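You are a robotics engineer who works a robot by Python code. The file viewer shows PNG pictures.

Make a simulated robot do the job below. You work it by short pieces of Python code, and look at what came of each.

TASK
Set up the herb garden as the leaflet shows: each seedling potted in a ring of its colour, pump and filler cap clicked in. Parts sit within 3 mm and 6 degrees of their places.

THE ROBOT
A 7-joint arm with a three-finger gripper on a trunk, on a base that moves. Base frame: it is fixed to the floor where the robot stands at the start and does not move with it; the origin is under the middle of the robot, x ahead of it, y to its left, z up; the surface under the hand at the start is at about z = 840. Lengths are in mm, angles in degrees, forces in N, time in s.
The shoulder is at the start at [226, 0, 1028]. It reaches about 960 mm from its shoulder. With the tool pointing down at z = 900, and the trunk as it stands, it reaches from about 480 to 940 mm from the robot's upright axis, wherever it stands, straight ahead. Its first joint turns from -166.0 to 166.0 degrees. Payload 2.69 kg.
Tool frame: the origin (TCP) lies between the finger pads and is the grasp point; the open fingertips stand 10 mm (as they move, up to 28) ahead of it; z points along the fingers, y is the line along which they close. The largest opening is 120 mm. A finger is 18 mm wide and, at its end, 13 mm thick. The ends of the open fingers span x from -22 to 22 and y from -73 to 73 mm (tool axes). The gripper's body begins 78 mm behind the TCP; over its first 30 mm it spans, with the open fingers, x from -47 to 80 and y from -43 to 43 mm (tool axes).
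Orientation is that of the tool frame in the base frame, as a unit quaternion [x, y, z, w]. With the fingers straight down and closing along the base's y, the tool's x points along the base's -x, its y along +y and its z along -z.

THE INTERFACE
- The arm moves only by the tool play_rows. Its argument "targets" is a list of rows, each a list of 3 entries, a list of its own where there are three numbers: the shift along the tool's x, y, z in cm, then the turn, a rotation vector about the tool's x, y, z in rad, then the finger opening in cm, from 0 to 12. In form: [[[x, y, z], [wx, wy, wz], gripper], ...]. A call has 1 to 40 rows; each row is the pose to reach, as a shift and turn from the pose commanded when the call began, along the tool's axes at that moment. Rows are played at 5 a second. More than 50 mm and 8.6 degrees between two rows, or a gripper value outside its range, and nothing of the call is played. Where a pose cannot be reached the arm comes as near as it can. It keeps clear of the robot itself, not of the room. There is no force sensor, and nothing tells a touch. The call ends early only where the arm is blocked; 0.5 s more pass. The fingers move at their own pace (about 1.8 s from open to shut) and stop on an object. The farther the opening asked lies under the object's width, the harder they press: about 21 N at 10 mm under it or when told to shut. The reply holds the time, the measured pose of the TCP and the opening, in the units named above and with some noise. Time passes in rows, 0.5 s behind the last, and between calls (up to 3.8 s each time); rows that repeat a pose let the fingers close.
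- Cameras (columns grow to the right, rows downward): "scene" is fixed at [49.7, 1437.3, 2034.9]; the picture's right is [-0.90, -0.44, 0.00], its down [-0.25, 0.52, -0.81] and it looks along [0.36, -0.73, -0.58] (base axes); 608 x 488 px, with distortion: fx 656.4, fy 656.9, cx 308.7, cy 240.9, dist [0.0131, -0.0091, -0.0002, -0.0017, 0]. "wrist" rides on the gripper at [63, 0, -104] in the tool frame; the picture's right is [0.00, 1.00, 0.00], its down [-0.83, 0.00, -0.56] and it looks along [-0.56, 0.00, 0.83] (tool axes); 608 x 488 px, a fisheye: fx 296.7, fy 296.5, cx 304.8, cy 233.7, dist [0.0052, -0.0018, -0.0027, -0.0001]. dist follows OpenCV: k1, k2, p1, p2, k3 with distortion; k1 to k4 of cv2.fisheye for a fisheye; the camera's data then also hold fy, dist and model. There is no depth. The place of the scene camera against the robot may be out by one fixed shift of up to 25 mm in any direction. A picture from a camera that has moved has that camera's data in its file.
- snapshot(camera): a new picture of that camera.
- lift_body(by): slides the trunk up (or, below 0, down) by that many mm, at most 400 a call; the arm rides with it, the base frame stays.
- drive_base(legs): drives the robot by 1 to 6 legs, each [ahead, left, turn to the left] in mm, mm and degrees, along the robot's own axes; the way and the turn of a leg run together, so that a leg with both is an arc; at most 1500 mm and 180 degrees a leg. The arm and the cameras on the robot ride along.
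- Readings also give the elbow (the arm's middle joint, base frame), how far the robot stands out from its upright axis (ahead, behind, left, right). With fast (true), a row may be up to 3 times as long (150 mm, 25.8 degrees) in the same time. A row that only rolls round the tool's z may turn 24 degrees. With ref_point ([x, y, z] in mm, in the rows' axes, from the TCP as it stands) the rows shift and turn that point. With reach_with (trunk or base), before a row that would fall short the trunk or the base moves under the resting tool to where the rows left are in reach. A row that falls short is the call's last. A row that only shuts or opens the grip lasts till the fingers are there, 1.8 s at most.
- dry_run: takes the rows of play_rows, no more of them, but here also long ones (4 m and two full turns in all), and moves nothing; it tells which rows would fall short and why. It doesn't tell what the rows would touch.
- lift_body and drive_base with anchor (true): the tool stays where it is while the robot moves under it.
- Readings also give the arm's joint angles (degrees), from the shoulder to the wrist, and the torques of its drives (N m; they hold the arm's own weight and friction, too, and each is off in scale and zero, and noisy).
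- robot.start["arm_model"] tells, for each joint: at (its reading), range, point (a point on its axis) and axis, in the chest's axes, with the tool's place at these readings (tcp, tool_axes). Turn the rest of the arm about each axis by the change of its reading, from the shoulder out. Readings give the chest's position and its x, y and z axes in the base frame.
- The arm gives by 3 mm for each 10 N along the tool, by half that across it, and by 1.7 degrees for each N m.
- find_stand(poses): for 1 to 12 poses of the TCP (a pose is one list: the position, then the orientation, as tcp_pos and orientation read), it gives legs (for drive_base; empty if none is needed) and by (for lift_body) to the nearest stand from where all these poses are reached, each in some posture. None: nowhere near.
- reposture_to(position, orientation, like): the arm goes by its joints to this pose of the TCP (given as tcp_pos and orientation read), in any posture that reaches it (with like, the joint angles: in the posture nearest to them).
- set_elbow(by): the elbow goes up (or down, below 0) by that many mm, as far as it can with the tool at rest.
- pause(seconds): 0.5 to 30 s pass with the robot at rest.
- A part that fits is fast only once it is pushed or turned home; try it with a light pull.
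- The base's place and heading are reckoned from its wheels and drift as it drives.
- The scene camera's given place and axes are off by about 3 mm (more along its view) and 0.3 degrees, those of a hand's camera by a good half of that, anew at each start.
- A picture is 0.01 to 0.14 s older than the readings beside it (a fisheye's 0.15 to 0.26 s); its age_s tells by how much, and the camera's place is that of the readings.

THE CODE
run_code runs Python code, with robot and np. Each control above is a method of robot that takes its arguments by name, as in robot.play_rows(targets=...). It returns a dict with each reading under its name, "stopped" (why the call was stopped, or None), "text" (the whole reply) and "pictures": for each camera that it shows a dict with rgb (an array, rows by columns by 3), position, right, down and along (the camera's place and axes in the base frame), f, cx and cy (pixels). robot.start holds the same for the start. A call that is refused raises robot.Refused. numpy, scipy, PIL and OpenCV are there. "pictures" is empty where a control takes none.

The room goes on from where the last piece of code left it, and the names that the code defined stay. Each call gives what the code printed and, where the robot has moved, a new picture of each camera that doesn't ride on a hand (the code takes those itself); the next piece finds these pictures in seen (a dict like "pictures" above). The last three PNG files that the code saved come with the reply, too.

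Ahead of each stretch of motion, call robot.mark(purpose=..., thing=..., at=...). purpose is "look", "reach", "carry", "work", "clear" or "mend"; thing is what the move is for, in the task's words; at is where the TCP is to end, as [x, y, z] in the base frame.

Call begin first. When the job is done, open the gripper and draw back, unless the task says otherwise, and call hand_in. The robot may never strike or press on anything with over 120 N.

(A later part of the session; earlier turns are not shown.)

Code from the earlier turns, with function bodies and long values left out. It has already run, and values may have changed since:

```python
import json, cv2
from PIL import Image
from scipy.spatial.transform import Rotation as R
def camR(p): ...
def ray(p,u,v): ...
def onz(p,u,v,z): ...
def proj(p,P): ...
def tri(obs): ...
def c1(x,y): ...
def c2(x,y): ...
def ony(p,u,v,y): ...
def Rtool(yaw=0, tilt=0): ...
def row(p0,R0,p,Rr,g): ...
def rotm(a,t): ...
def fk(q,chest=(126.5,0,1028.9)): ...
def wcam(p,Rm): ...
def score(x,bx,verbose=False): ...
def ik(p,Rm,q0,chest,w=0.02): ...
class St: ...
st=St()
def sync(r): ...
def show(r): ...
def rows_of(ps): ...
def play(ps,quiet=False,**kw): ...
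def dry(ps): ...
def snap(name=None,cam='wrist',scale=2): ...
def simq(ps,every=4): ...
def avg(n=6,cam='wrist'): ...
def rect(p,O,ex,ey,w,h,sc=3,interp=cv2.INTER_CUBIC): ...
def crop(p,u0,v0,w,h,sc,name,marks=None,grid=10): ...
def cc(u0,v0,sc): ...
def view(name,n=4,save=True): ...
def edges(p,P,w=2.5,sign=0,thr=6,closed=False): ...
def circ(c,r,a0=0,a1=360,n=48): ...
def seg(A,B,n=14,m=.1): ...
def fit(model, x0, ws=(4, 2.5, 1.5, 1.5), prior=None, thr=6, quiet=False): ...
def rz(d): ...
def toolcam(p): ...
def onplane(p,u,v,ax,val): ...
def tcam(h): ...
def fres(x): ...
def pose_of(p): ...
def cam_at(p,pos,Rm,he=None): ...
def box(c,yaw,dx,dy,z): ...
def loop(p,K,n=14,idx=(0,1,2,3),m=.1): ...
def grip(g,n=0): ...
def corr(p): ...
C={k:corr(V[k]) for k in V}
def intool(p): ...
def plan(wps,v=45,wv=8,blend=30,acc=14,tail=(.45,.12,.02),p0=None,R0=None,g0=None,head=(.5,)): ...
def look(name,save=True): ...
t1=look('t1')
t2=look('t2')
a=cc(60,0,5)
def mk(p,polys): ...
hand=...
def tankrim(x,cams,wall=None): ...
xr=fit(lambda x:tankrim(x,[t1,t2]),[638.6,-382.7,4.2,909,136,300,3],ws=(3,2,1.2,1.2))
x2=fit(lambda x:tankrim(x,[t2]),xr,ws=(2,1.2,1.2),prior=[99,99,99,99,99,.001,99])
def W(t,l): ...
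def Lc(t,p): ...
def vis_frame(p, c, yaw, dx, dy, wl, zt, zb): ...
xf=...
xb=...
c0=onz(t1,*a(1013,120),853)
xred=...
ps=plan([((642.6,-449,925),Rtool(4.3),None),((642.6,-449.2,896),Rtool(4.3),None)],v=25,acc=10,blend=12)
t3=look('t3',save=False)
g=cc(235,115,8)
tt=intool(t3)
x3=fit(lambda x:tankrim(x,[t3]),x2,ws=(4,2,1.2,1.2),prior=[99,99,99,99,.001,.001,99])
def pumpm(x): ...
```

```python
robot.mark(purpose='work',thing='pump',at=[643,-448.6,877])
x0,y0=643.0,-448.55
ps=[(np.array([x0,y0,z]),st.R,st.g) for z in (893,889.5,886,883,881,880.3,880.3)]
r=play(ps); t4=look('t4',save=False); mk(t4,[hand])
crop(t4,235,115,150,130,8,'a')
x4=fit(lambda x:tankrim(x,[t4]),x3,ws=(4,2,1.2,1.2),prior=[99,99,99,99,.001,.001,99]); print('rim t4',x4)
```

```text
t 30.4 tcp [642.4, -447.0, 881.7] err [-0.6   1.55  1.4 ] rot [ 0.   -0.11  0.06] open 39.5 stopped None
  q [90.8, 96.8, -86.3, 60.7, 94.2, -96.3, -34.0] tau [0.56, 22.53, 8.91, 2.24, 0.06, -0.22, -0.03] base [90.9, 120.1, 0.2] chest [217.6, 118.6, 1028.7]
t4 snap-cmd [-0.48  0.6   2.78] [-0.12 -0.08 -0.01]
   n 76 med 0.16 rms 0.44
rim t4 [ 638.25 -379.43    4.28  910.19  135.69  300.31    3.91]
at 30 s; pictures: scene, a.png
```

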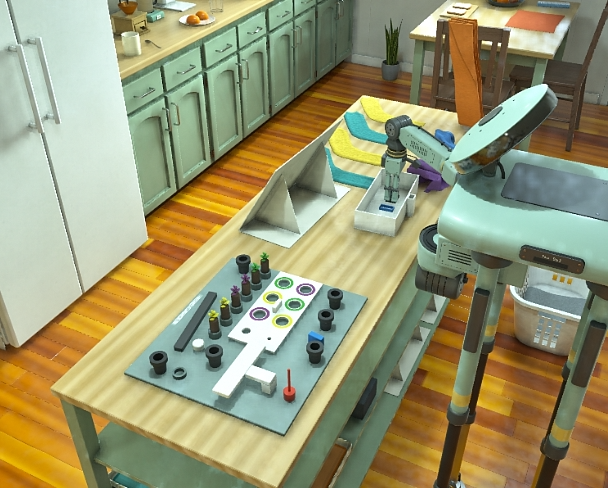

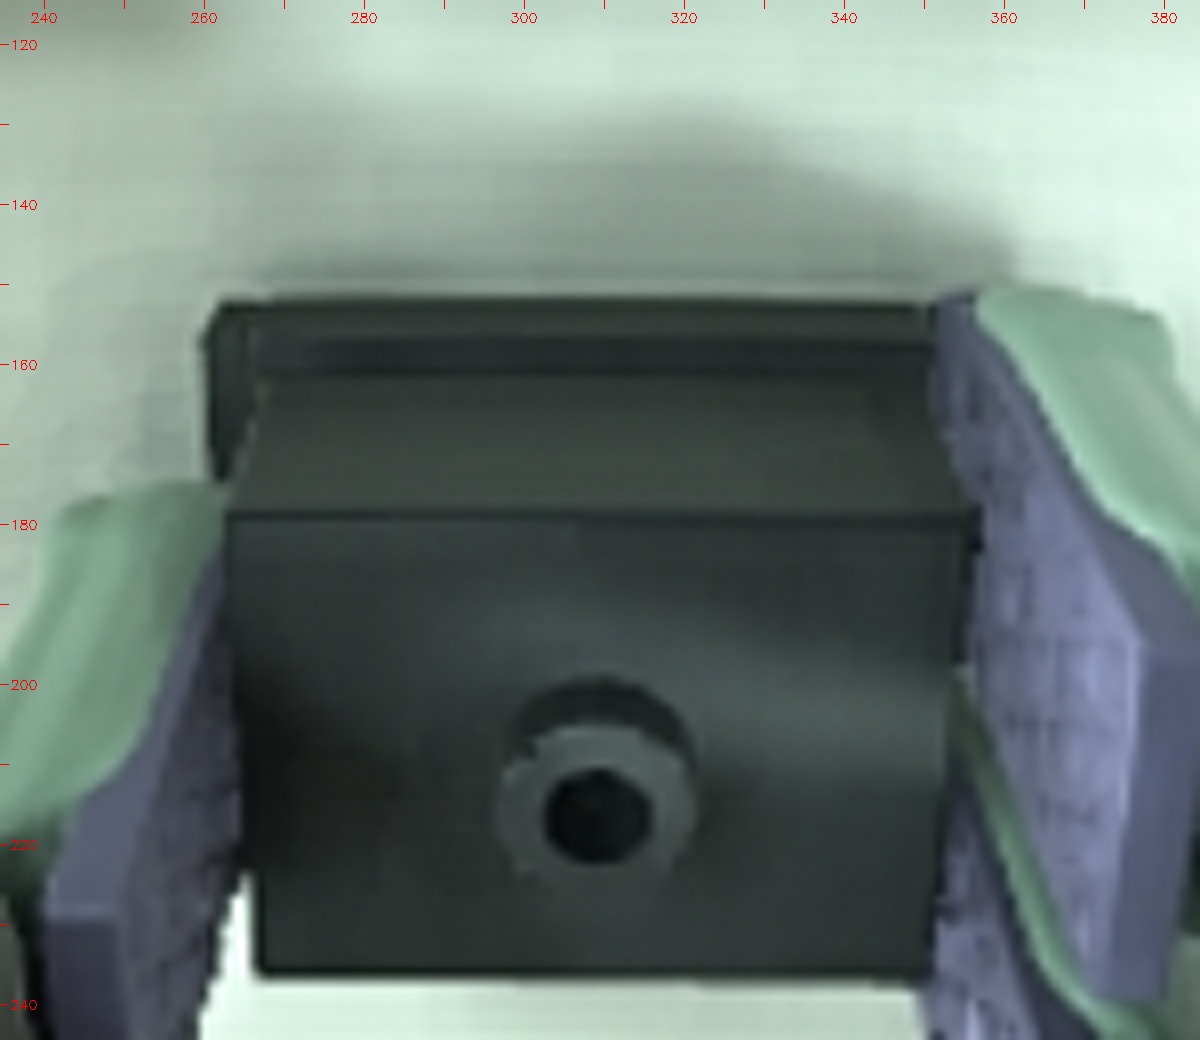

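```python
tt=intool(t4)
print('frame outer top corner',onplane(tt,*g(199,340),0,18.0),'outer bottom',onplane(tt,*g(222,302),0,18.0),'inner top',onplane(tt,*g(500,372),0,15.1))
crop(t4,0,0,608,370,2,'a',[i[1] for i in tankrim(x4,[t4])])
```

```text
frame outer top corner [ 18.   -23.78  30.11] outer bottom [ 18.   -23.35  37.39] inner top [15.1  -5.9  31.99]
at 30 s; pictures: a.png
```

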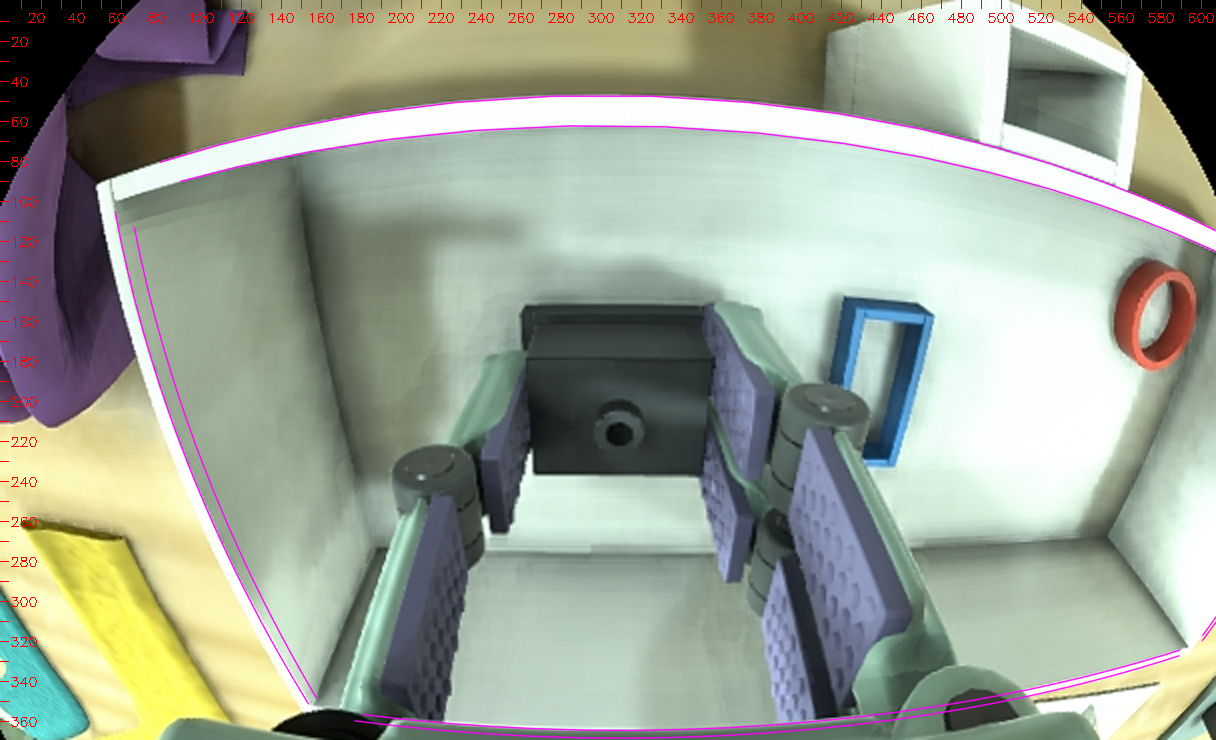

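```python
def zrows(zs,xy=None,g=None): 
    xy=st.p[:2].copy() if xy is None else xy
    return [(np.array([xy[0],xy[1],z]),st.R,st.g if g is None else g) for z in zs]
r=play(zrows([878,876,874.5,874.5])); t5=look('t5',save=False)
r=play(zrows([879,882,884.5,885,885])); t6=look('t6',save=False)
def strip(ps_,box_,sc,name):
    u0,v0,w_,h_=box_; Image.fromarray(np.hstack([cv2.resize(p['rgb'][v0:v0+h_,u0:u0+w_],None,fx=sc,fy=sc,interpolation=cv2.INTER_CUBIC) for p in ps_])).save(name+'.png')
strip([t4,t5,t6],(250,135,60,110),8,'a')
strip([t4,t5,t6],(0,0,130,230),4,'b')
```

```text
t 31.3 tcp [643.0, -447.7, 880.1] err [0.   0.85 5.6 ] rot [-0.22 -0.24  0.06] open 39.5 stopped None
  q [90.7, 96.6, -86.3, 60.6, 93.9, -96.2, -34.0] tau [2.11, 17.11, 6.0, 2.33, -0.24, -0.52, -0.07] base [90.9, 120.1, 0.3] chest [217.3, 119.1, 1028.9]
t5 snap-cmd [-1.    2.13  6.22] [-0.26 -0.13 -0.03]
t 32.4 tcp [642.3, -448.5, 884.7] err [-0.7   0.05 -0.3 ] rot [-0.11 -0.    0.06] open 39.5 stopped None
  q [90.6, 96.9, -85.9, 60.4, 94.0, -96.8, -34.1] tau [0.63, 24.91, 9.94, 1.99, -0.13, -0.33, -0.08] base [90.9, 120.1, 0.2] chest [217.8, 118.3, 1028.6]
t6 snap-cmd [-1.5  -0.55  0.51] [-0.1  -0.01 -0.08]
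at 32 s; pictures: scene, a.png, b.png
```

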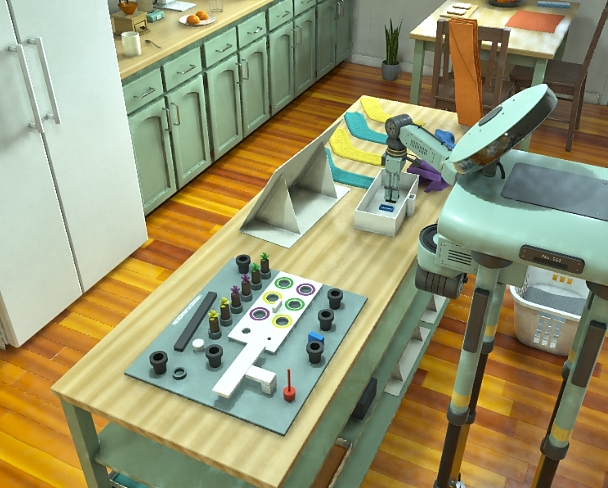

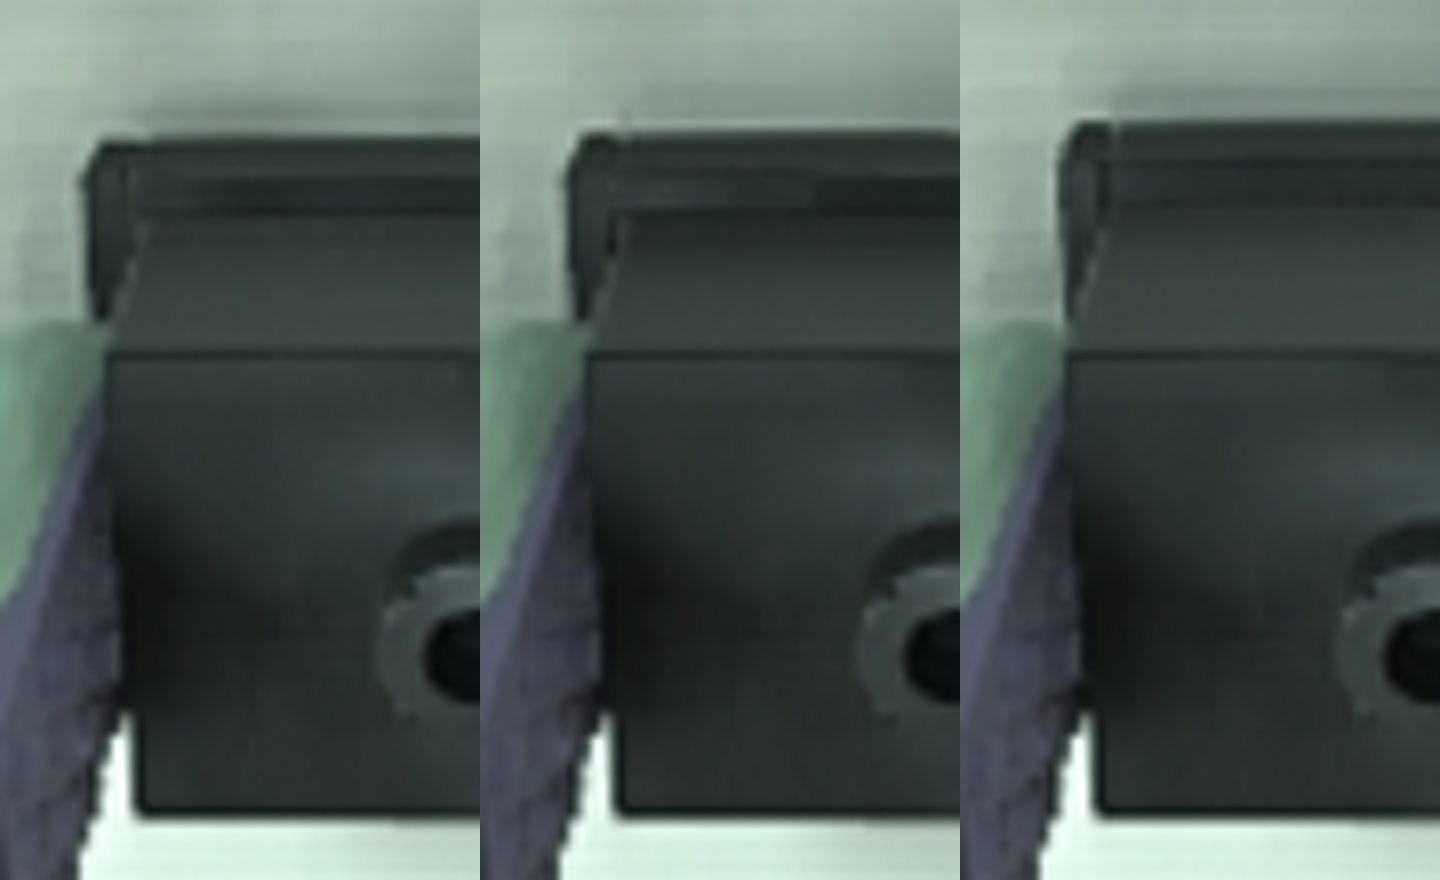

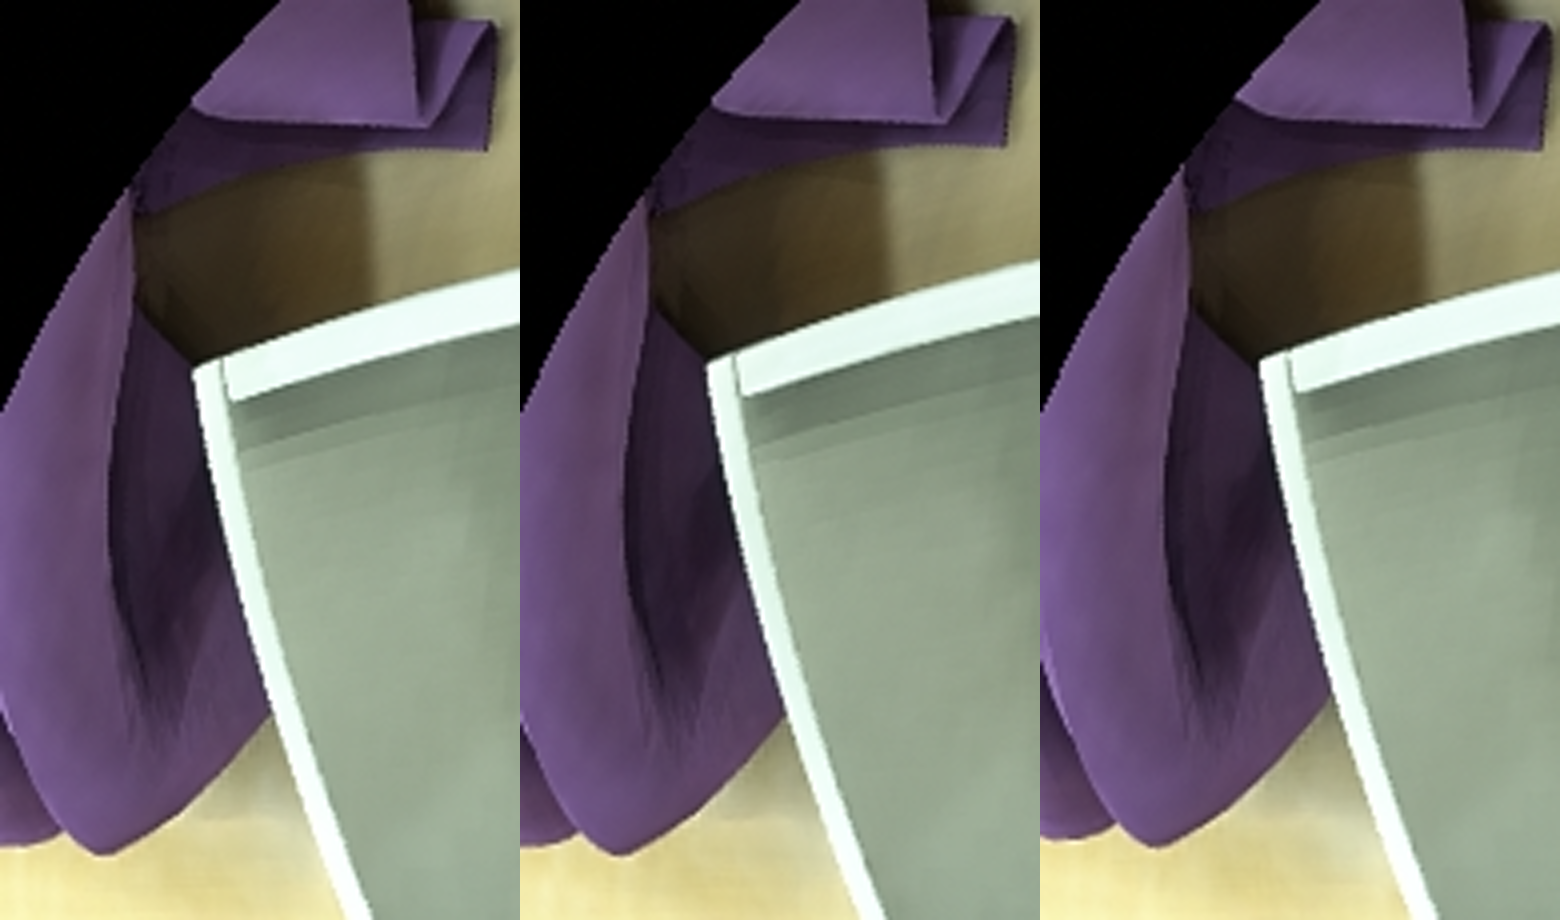

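```python
def T6(x): 
    Rm=rz(x[2])@R.from_rotvec(np.radians([x[4],x[5],0])).as_matrix() if len(x)>4 else rz(x[2])
    return lambda L:(np.array(L,float)-[0,0,844])@Rm.T+[x[0],x[1],844+x[3]]
class Fake(dict): pass
def tankmodel(p,x,parts='rbfo'):
    T=T6(x); o=[]; q={'position':Lc(x,np.array(p['position'])-[0,0,x[3]])}
    if 'r' in parts:
        o+=[(p,T(i[1]),1) for i in loop(q,box([0,0],0,135.9,300.3,907.7),n=24,m=.04)]+[(p,T(i[1]),-1) for i in loop(q,box([0,0],0,128.1,292.5,907.7),n=24,m=.04)]
    if 'b' in parts: o+=[(p,T(i[1])) for i in vis_frame(q,[-.3,4.6],0,42.8,17.6,2.5,853.3,843.3)]
    if 'f' in parts: o+=[(p,T(i[1])) for i in vis_frame(q,[-.4,-65],0,31.9,41,2.86,851.5,844.2)]
    return o
for sg in (1,-1):
    it=tankmodel(t2,[638.4,-384.4,4.2,0],'r'); print(sg,[edges(i[0],i[1],1.5,sign=i[2]*sg)[2].sum() for i in it])
```

```text
1 [np.int64(2), np.int64(0), np.int64(0), np.int64(0), np.int64(0), np.int64(0), np.int64(0), np.int64(0)]
-1 [np.int64(24), np.int64(24), np.int64(8), np.int64(24), np.int64(24), np.int64(5), np.int64(8), np.int64(24)]
at 32 s; pictures: none, as the robot has not moved
```

```python
def tankmodel(p,x,parts='rbf'):
    T=T6(x); o=[]; q={'position':Lc(x,np.array(p['position'])-[0,0,x[3]])}
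    if 'r' in parts:
        o+=[(p,T(i[1]),-1) for i in loop(q,box([0,0],0,135.9,300.3,907.7),n=24,m=.04)]+[(p,T(i[1]),1) for i in loop(q,box([0,0],0,128.1,292.5,907.7),n=24,m=.04)]
    if 'b' in parts: o+=[(p,T(i[1])) for i in vis_frame(q,[-.3,4.6],0,42.8,17.6,2.5,853.3,843.3)]
    if 'f' in parts: o+=[(p,T(i[1])) for i in vis_frame(q,[-.4,-65],0,31.9,41,2.86,851.5,844.2)]
    return o
hand2=[(0,356),(165,350),(194,260),(192,224),(218,216),(236,172),(262,170),(265,158),(350,158),(352,147),(384,149),(402,188),(438,195),(440,225),(480,330),(608,356),(608,488),(0,488)]
for k in ('t1','t2','t3','t4','t5','t6'):
    p=C[k]; mk(p,[hand2])
    x=fit(lambda x:tankmodel(p,x),[638.4,-383.5,4.2,0.5,0,0],ws=(5,3,2,1.2,1.2),quiet=True)
    seat=T6(x)([-.4,-65,844.2]); print(k,x,'seat in tool',p['tR'].T@(seat-p['tp']),'tilt vs tool',np.degrees(R.from_matrix(rz(-4.2)@p['tR']@np.diag([-1,1,-1])).as_rotvec())[:2]-x[4:6])
def flow(p,q,pts,w=12):
    A=cv2.cvtColor(p['rgb'],cv2.COLOR_RGB2GRAY); B=cv2.cvtColor(q['rgb'],cv2.COLOR_RGB2GRAY); B=np.clip(B*(A.mean()/B.mean()),0,255).astype(np.uint8)
    P=np.array(pts,np.float32).reshape(-1,1,2); Q,ok,_=cv2.calcOpticalFlowPyrLK(A,B,P,None,winSize=(2*w+1,2*w+1),maxLevel=2); return (Q-P).reshape(-1,2)
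pts=[(105,30),(122,36),(25,212),(12,262),(63,270),(50,92),(425,150),(447,231),(577,135),(413,15)]
print(flow(t5,t6,pts,7).T); print(flow(t4,t6,pts,7).T)
```

```text
t1 [ 638.83 -384.      4.33    1.11    0.19    0.16] seat in tool [  62.26 -215.62  176.29] tilt vs tool [-0.32 -0.18]
t2 [ 638.6  -384.39    4.22   -0.02   -0.05   -0.04] seat in tool [  0.81  -5.76 105.27] tilt vs tool [-0.1   0.05]
t3 [ 638.57 -383.05    4.33   -0.19    0.05   -0.  ] seat in tool [-1.66  0.44 52.33] tilt vs tool [-0.21  0.01]
t4 [ 639.36 -385.89    4.25    0.97    0.6    -0.41] seat in tool [-1.   -2.79 38.61] tilt vs tool [-0.72  0.34]
t5 [ 638.21 -384.23    4.21   -0.41    0.48   -0.39] seat in tool [-0.3  -2.52 37.49] tilt vs tool [-0.75  0.28]
t6 [ 637.62 -384.33    4.15    1.68    0.17    0.23] seat in tool [-0.41 -0.05 39.82] tilt vs tool [-0.27 -0.23]
[[ 4.45  3.94  4.3   2.36  2.63  8.35 -2.21 -2.35 -4.18 -2.46]
 [ 0.94  0.86 -2.02 -1.53 -1.94 -0.71 -1.2  -3.28 -1.43  2.27]]
[[ 3.59  3.37  3.31  1.87  1.94  6.54 -0.78 -1.02 -2.54 -1.15]
 [ 0.04 -0.02 -1.9  -1.33 -1.72 -1.94 -1.63 -3.15 -1.48  0.95]]
at 32 s; pictures: none, as the robot has not moved
```

```python
r=play(zrows([882,879,876,873,870.5,870,870])); t7=look('t7',save=False)
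strip([t4,t5,t7],(250,135,60,110),8,'a')
print(flow(t5,t7,pts,7).T)
```

```text
t 33.9 tcp [643.2, -447.5, 879.7] err [0.2  1.05 9.7 ] rot [-0.21 -0.47 -0.06] open 39.5 stopped None
  q [90.7, 96.2, -85.7, 60.7, 93.3, -96.4, -34.0] tau [2.06, 12.06, 3.47, 2.68, -0.22, -0.43, -0.06] base [90.9, 120.1, 0.2] chest [218.1, 118.8, 1027.3]
t7 snap-cmd [-0.12  0.96  8.95] [-0.37 -0.34  0.01]
[[-0.39 -0.44 -0.    0.15  0.3  -0.4   0.11  0.01  0.25  0.21]
 [ 0.2   0.11  0.31 -0.04 -0.06  0.35  0.02 -0.    0.1  -0.07]]
at 34 s; pictures: scene, a.png
```

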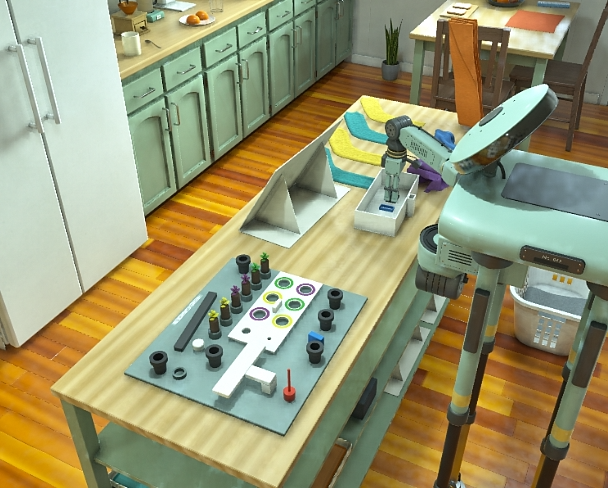

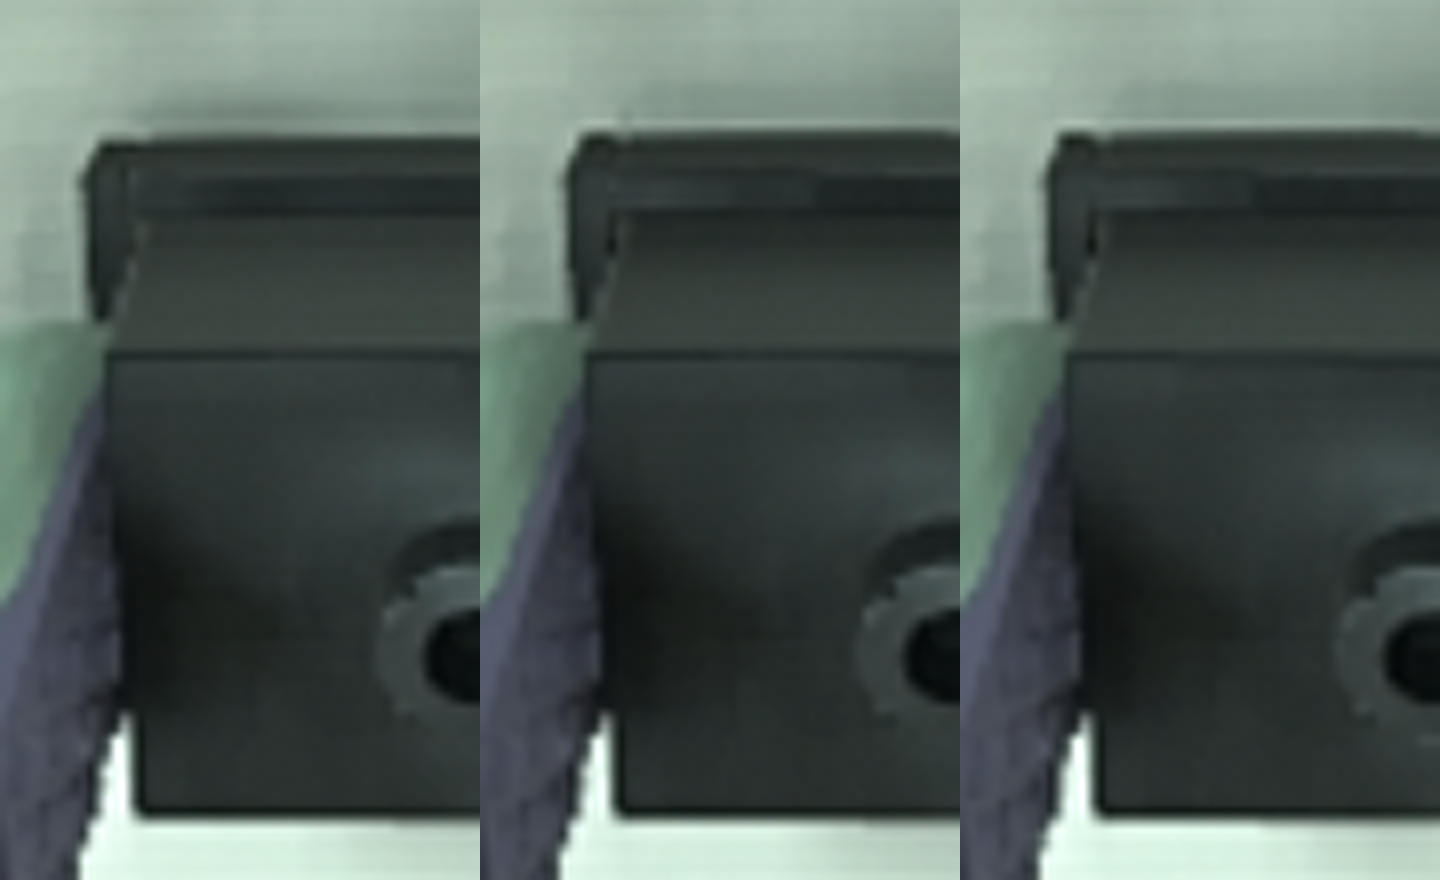

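```python
r=play(zrows([875,880,883,884.5,884.5])); t8=look('t8',save=False)
strip([t7,t6,t8],(250,135,60,110),8,'a')
print(flow(t7,t8,pts,7).T)
```

```text
t 35.1 tcp [641.6, -446.1, 885.3] err [-1.4   2.45  0.8 ] rot [-0.34 -0.24  0.06] open 39.5 stopped None
  q [90.9, 97.1, -86.3, 60.9, 94.5, -96.3, -33.9] tau [1.48, 24.21, 9.44, 1.97, -0.2, -0.63, -0.01] base [90.9, 120.1, 0.2] chest [217.0, 118.4, 1028.4]
t8 snap-cmd [-2.12  1.17  0.3 ] [-0.19 -0.28 -0.  ]
[[ 0.27  0.31  0.07 -0.01  0.06  0.43  0.08  0.03 -0.18  0.18]
 [ 0.12  0.13  0.11  0.21  0.19  0.11  0.15 -0.02  0.05  0.26]]
at 35 s; pictures: scene, a.png
```

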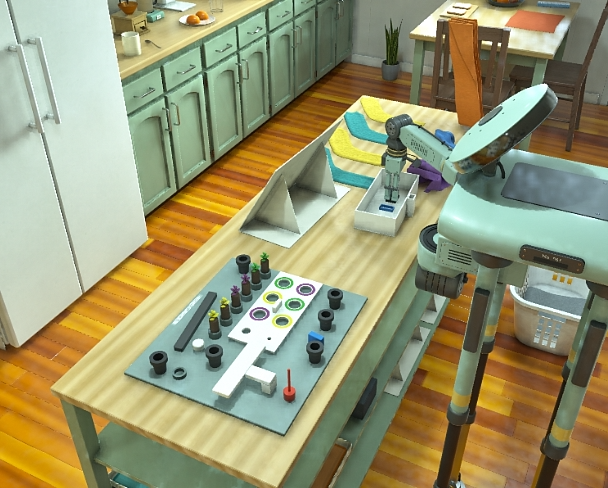

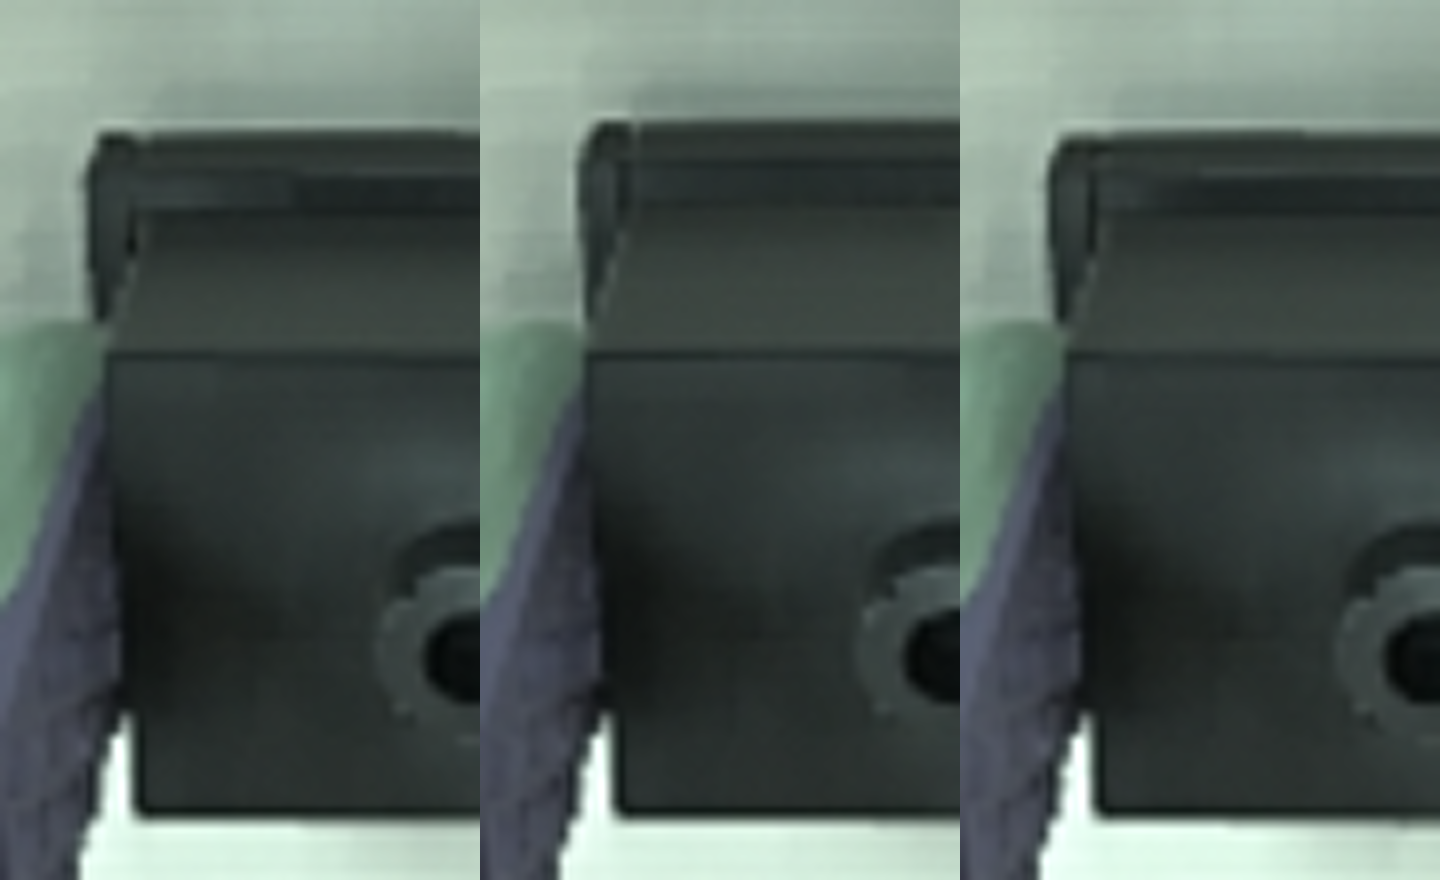

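```python
r=robot.pause(seconds=0.5); st.r=r; show(r); print(r['chest axes'],r['trunk travel left (down, up)']); t9=look('t9',save=False)
strip([t7,t8,t9],(250,135,60,110),8,'a')
print(flow(t7,t9,pts,7).T)
```

```text
t 35.6 tcp [641.7, -446.1, 885.1] err [-1.3   2.45  0.6 ] rot [-0.22 -0.24  0.06] open 39.5 stopped None
  q [90.9, 97.1, -86.3, 60.8, 94.5, -96.4, -33.9] tau [1.99, 23.31, 9.24, 2.13, -0.27, -0.58, 0.0] base [90.9, 120.1, 0.2] chest [217.2, 118.4, 1028.3]
[[1.0, -0.0009, -0.0001], [0.0009, 1.0, 0.0], [0.0001, 0.0, 1.0]] [-606.0, 8.0]
t9 snap-cmd [-2.08  1.1   0.1 ] [-0.13 -0.19  0.01]
[[ 4.1   3.49  3.95  2.01  1.87  8.03 -4.47 -3.94 -5.82 -4.75]
 [ 1.25  1.24 -2.52 -1.65 -2.15 -1.   -1.74 -3.65 -1.91  2.62]]
at 36 s; pictures: scene, a.png
```

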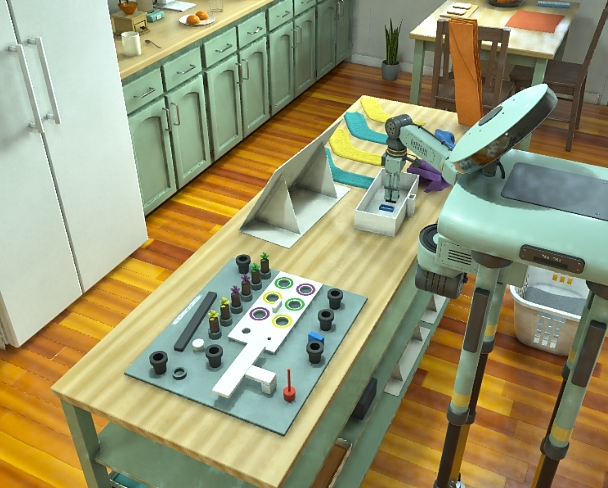

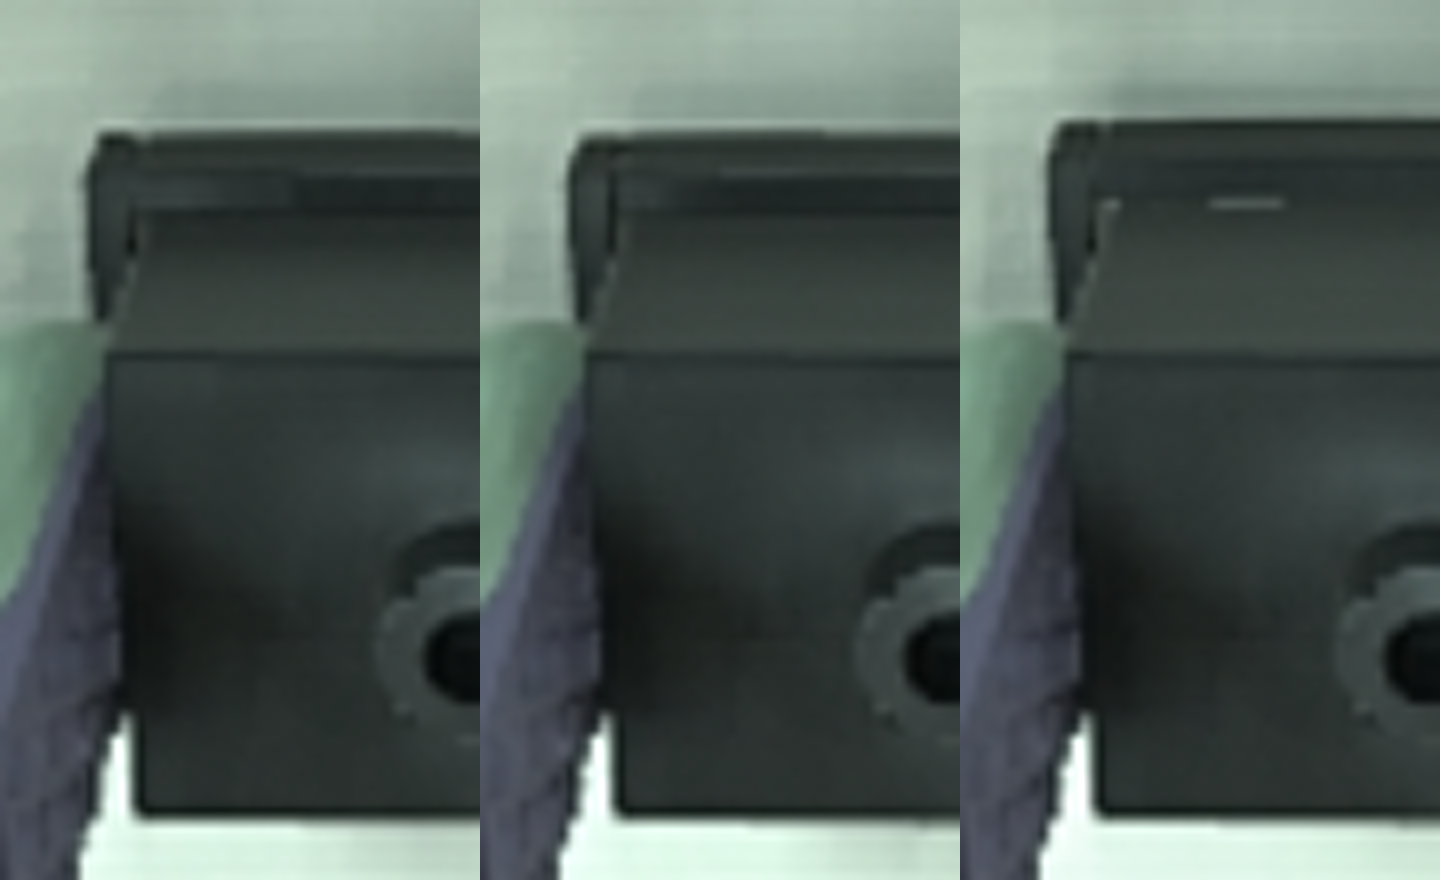

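```python
robot.mark(purpose='mend',thing='pump',at=[643,-448.5,880])
r=play(zrows([890,895,896,896,896])); t10=look('t10',save=False); mk(t10,[hand2])
crop(t10,235,115,150,130,8,'a')
for p in (t3,t10):
    x=fit(lambda x:tankmodel(p,x),[638.4,-383.5,4.2,0.5,0,0],ws=(5,3,2,1.2,1.2),quiet=True)
    seat=T6(x)([-.4,-65,844.2]); print(x,'seat in tool',p['tR'].T@(seat-p['tp']))
print(flow(t3,t10,[(105,30),(130,45),(90,85),(415,135),(440,138),(425,205),(268,147)],7).T)
```

```text
t 36.7 tcp [643.0, -446.8, 894.8] err [ 0.    1.75 -1.2 ] rot [-0.11 -0.12  0.17] open 39.5 stopped None
  q [90.6, 97.9, -85.7, 60.1, 94.7, -97.5, -34.2] tau [0.39, 24.16, 9.99, 2.3, 0.06, 0.04, 0.02] base [90.9, 120.1, 0.2] chest [217.1, 118.3, 1028.3]
t10 snap-cmd [-2.33  1.44  1.03] [-0.18  0.05  0.05]
[ 638.57 -383.05    4.33   -0.19    0.05   -0.  ] seat in tool [-1.66  0.44 52.33]
[ 637.37 -383.18    4.24    1.44    0.02    0.08] seat in tool [-1.09 -0.84 51.41]
[[-2.28 -2.65 -4.17 -1.48  0.79  0.05 -2.63]
 [ 0.11  0.03 -0.36 -0.35 -0.32  0.04 -0.48]]
at 37 s; pictures: scene, a.png
```

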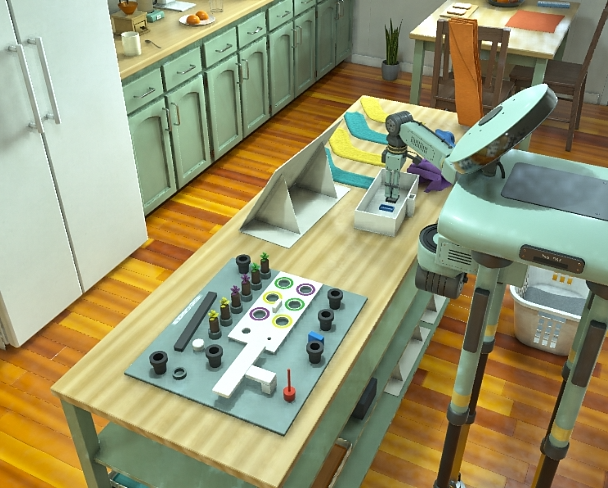

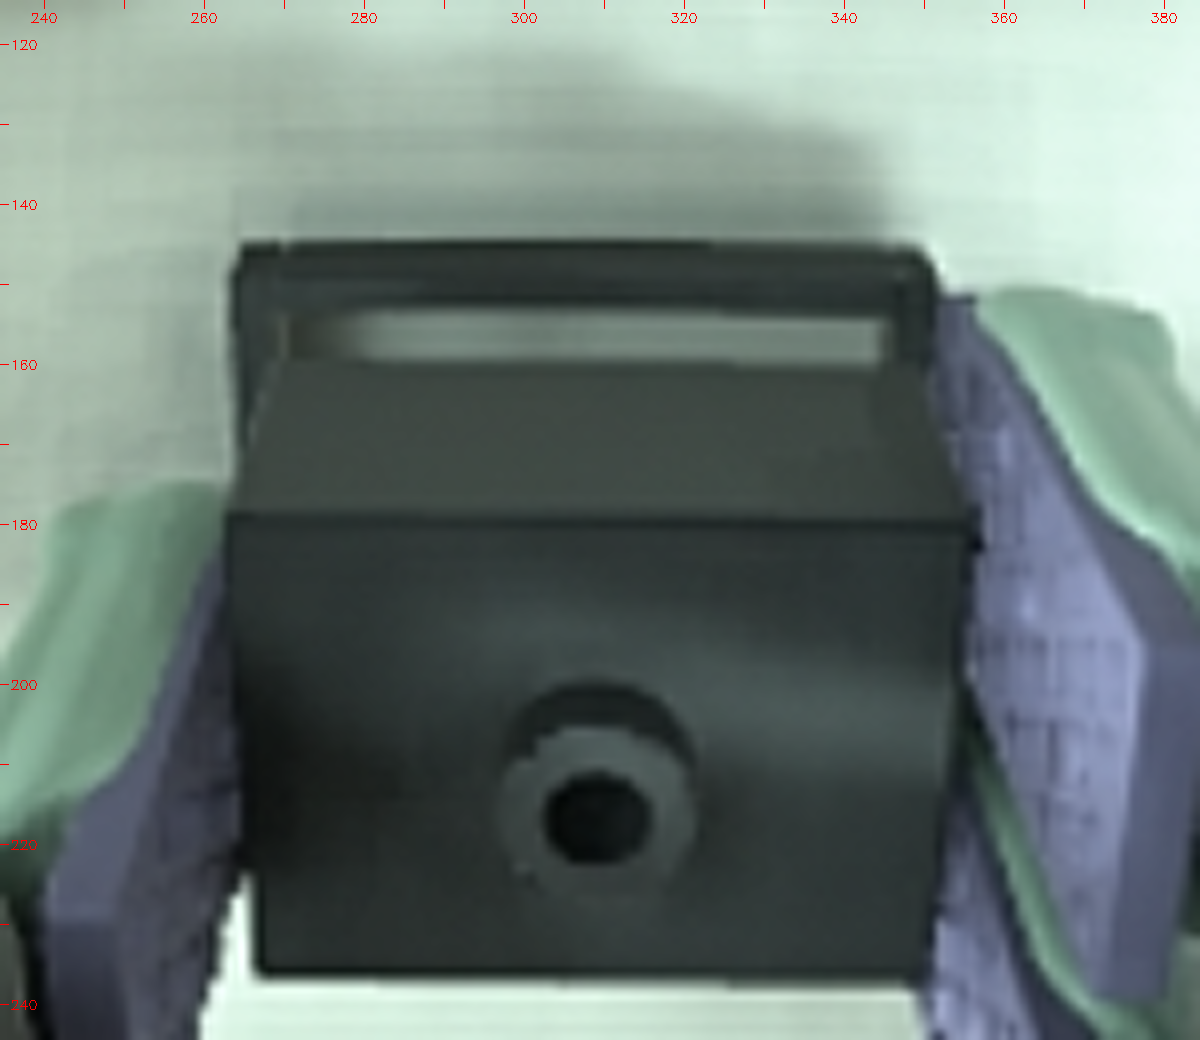

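```python
robot.mark(purpose='work',thing='pump',at=[643.5,-449.3,880])
xy=np.array([643.5,-449.3])
r=play(zrows([892,887,883,879,875,871,869,869,869],xy)); t11=look('t11',save=False)
r=play(zrows([874,879,881.5,882.5,882.5,882.5,882.5],xy)); t12=look('t12',save=False)
strip([t7,t11,t12],(250,135,60,110),8,'a')
print(flow(t7,t11,pts,7).T); print(flow(t11,t12,pts,7).T)
```

```text
t 38.6 tcp [643.2, -447.6, 880.9] err [-0.3  1.7 11.9] rot [-0.22 -0.24  0.17] open 39.5 stopped None
  q [90.5, 96.2, -85.8, 60.4, 93.3, -96.5, -34.1] tau [0.21, 12.81, 3.8, 2.63, -0.2, 0.69, 0.0] base [90.9, 120.1, 0.2] chest [218.5, 120.1, 1029.6]
t11 snap-cmd [-0.12  2.59 12.58] [-0.2  -0.18  0.07]
t 40.1 tcp [643.3, -447.7, 880.9] err [-0.2  1.6 -1.6] rot [-0.11 -0.12  0.17] open 39.5 stopped None
  q [90.7, 96.2, -85.5, 60.7, 93.2, -96.7, -34.0] tau [0.27, 26.27, 11.13, 1.63, -0.34, 0.61, -0.03] base [90.9, 120.1, 0.2] chest [217.9, 118.3, 1028.4]
t12 snap-cmd [-0.08  2.47 -0.91] [-0.11 -0.09  0.09]
[[ 0.2   0.17 -0.15 -0.27 -0.33  0.08  0.01  0.04 -0.21  0.01]
 [-0.17 -0.1  -0.08  0.15  0.15 -0.26  0.03  0.01  0.08  0.1 ]]
[[ 0.05  0.21 -0.26 -0.42 -0.4   0.18 -0.05 -0.13 -0.38  0.02]
 [-0.07 -0.04  0.04  0.27  0.2  -0.51 -0.01  0.02 -0.05  0.19]]
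at 40 s; pictures: scene, a.png
```

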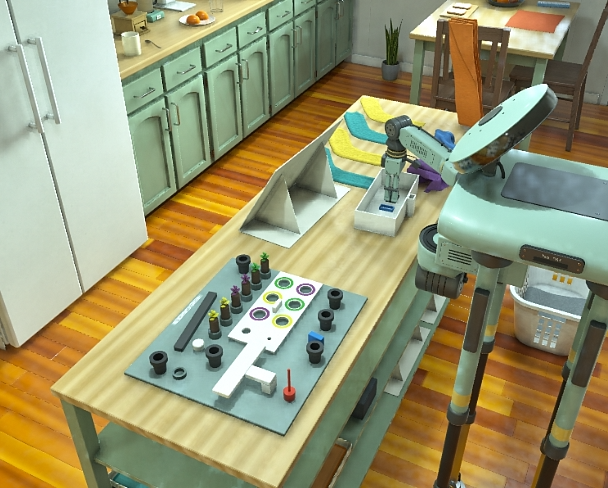

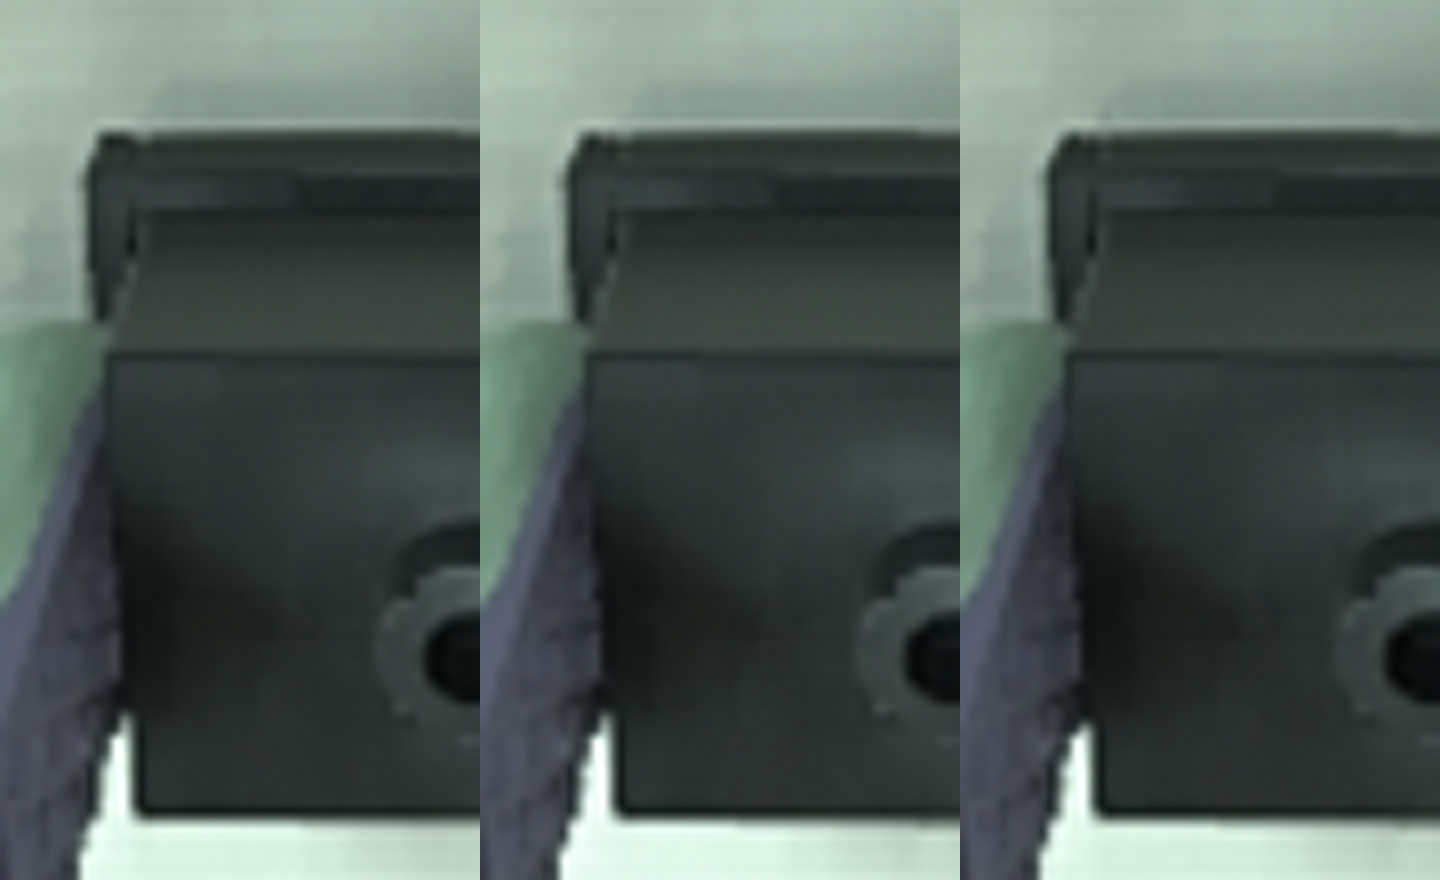

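```python
robot.mark(purpose='clear',thing='pump',at=[643,-449,960])
r=play(zrows([880.3])+zrows([880.3],g=56),quiet=True)
ps=plan([((643.5,-449.3,950),None,None)],v=35,tail=(.45,.12,.02,0))
r=play(ps); t13=look('t13',save=False)
crop(t13,200,60,260,200,5,'a')
```

```text
t 42.7 tcp [642.6, -446.9, 949.3] err [-0.9  2.4 -0.7] rot [-0.22 -0.12  0.17] open 56.4 stopped None
  q [88.7, 102.4, -84.4, 55.6, 97.2, -101.4, -36.2] tau [0.81, 23.54, 9.61, 2.3, 0.07, 0.02, 0.02] base [90.9, 120.1, 0.2] chest [218.3, 119.1, 1027.4]
t13 snap-cmd [-1.7   0.22  0.01] [-0.17 -0.02  0.05]
at 43 s; pictures: scene, a.png
```

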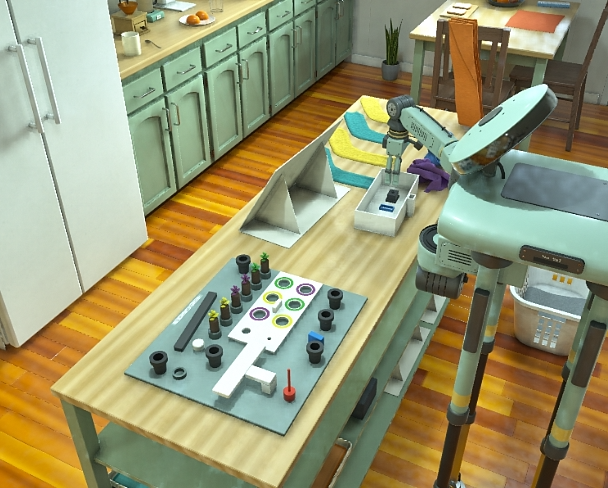

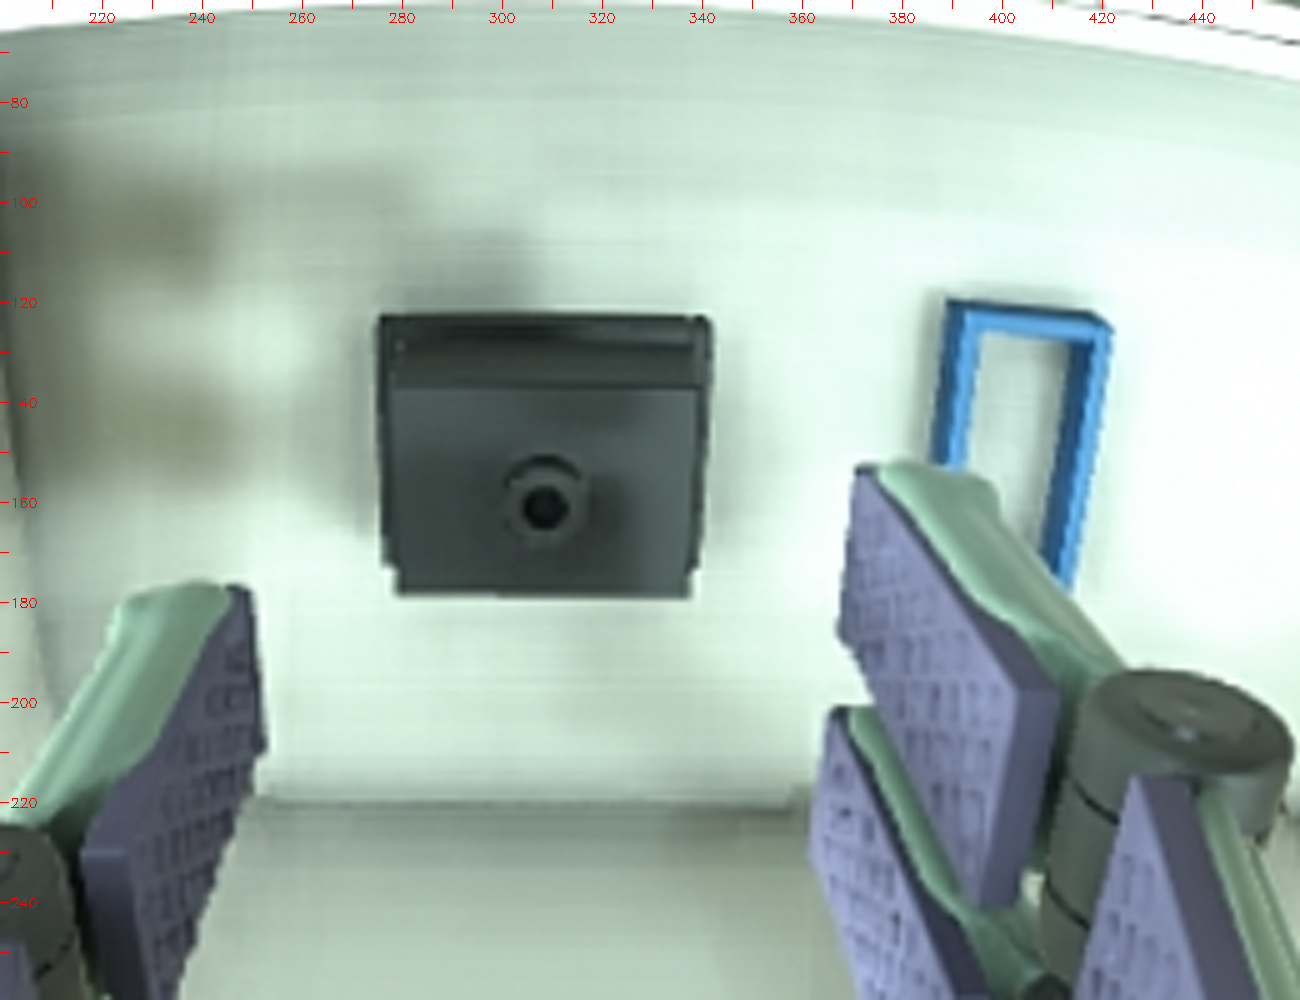

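```python
TAIL=(.45,.12,.02,0)
robot.mark(purpose='reach',thing='blue filter',at=[572,320,895])
ps=plan([((645,-380,1000),None,None),((635,100,1010),Rtool(0),60),((585,290,1000),Rtool(0),60)],tail=TAIL); print(len(ps),dry(ps))
r=play(ps); f1=look('f1')
```

```text
24 every row is in reach
t 47.6 tcp [585.5, 291.5, 998.9] err [ 0.5  1.5 -1.1] rot [-0.11 -0.11  0.  ] open 59.5 stopped None
  q [39.7, 112.8, -63.2, 128.0, 124.2, -95.1, 95.2] tau [0.99, 11.06, 9.01, -1.32, 0.07, 0.07, -0.05] base [90.9, 120.1, 0.2] chest [218.3, 116.7, 1028.8]
f1 snap-cmd [ 0.73  2.24 -0.27] [ 0.    0.06 -0.01]
at 48 s; pictures: scene, v.png
```

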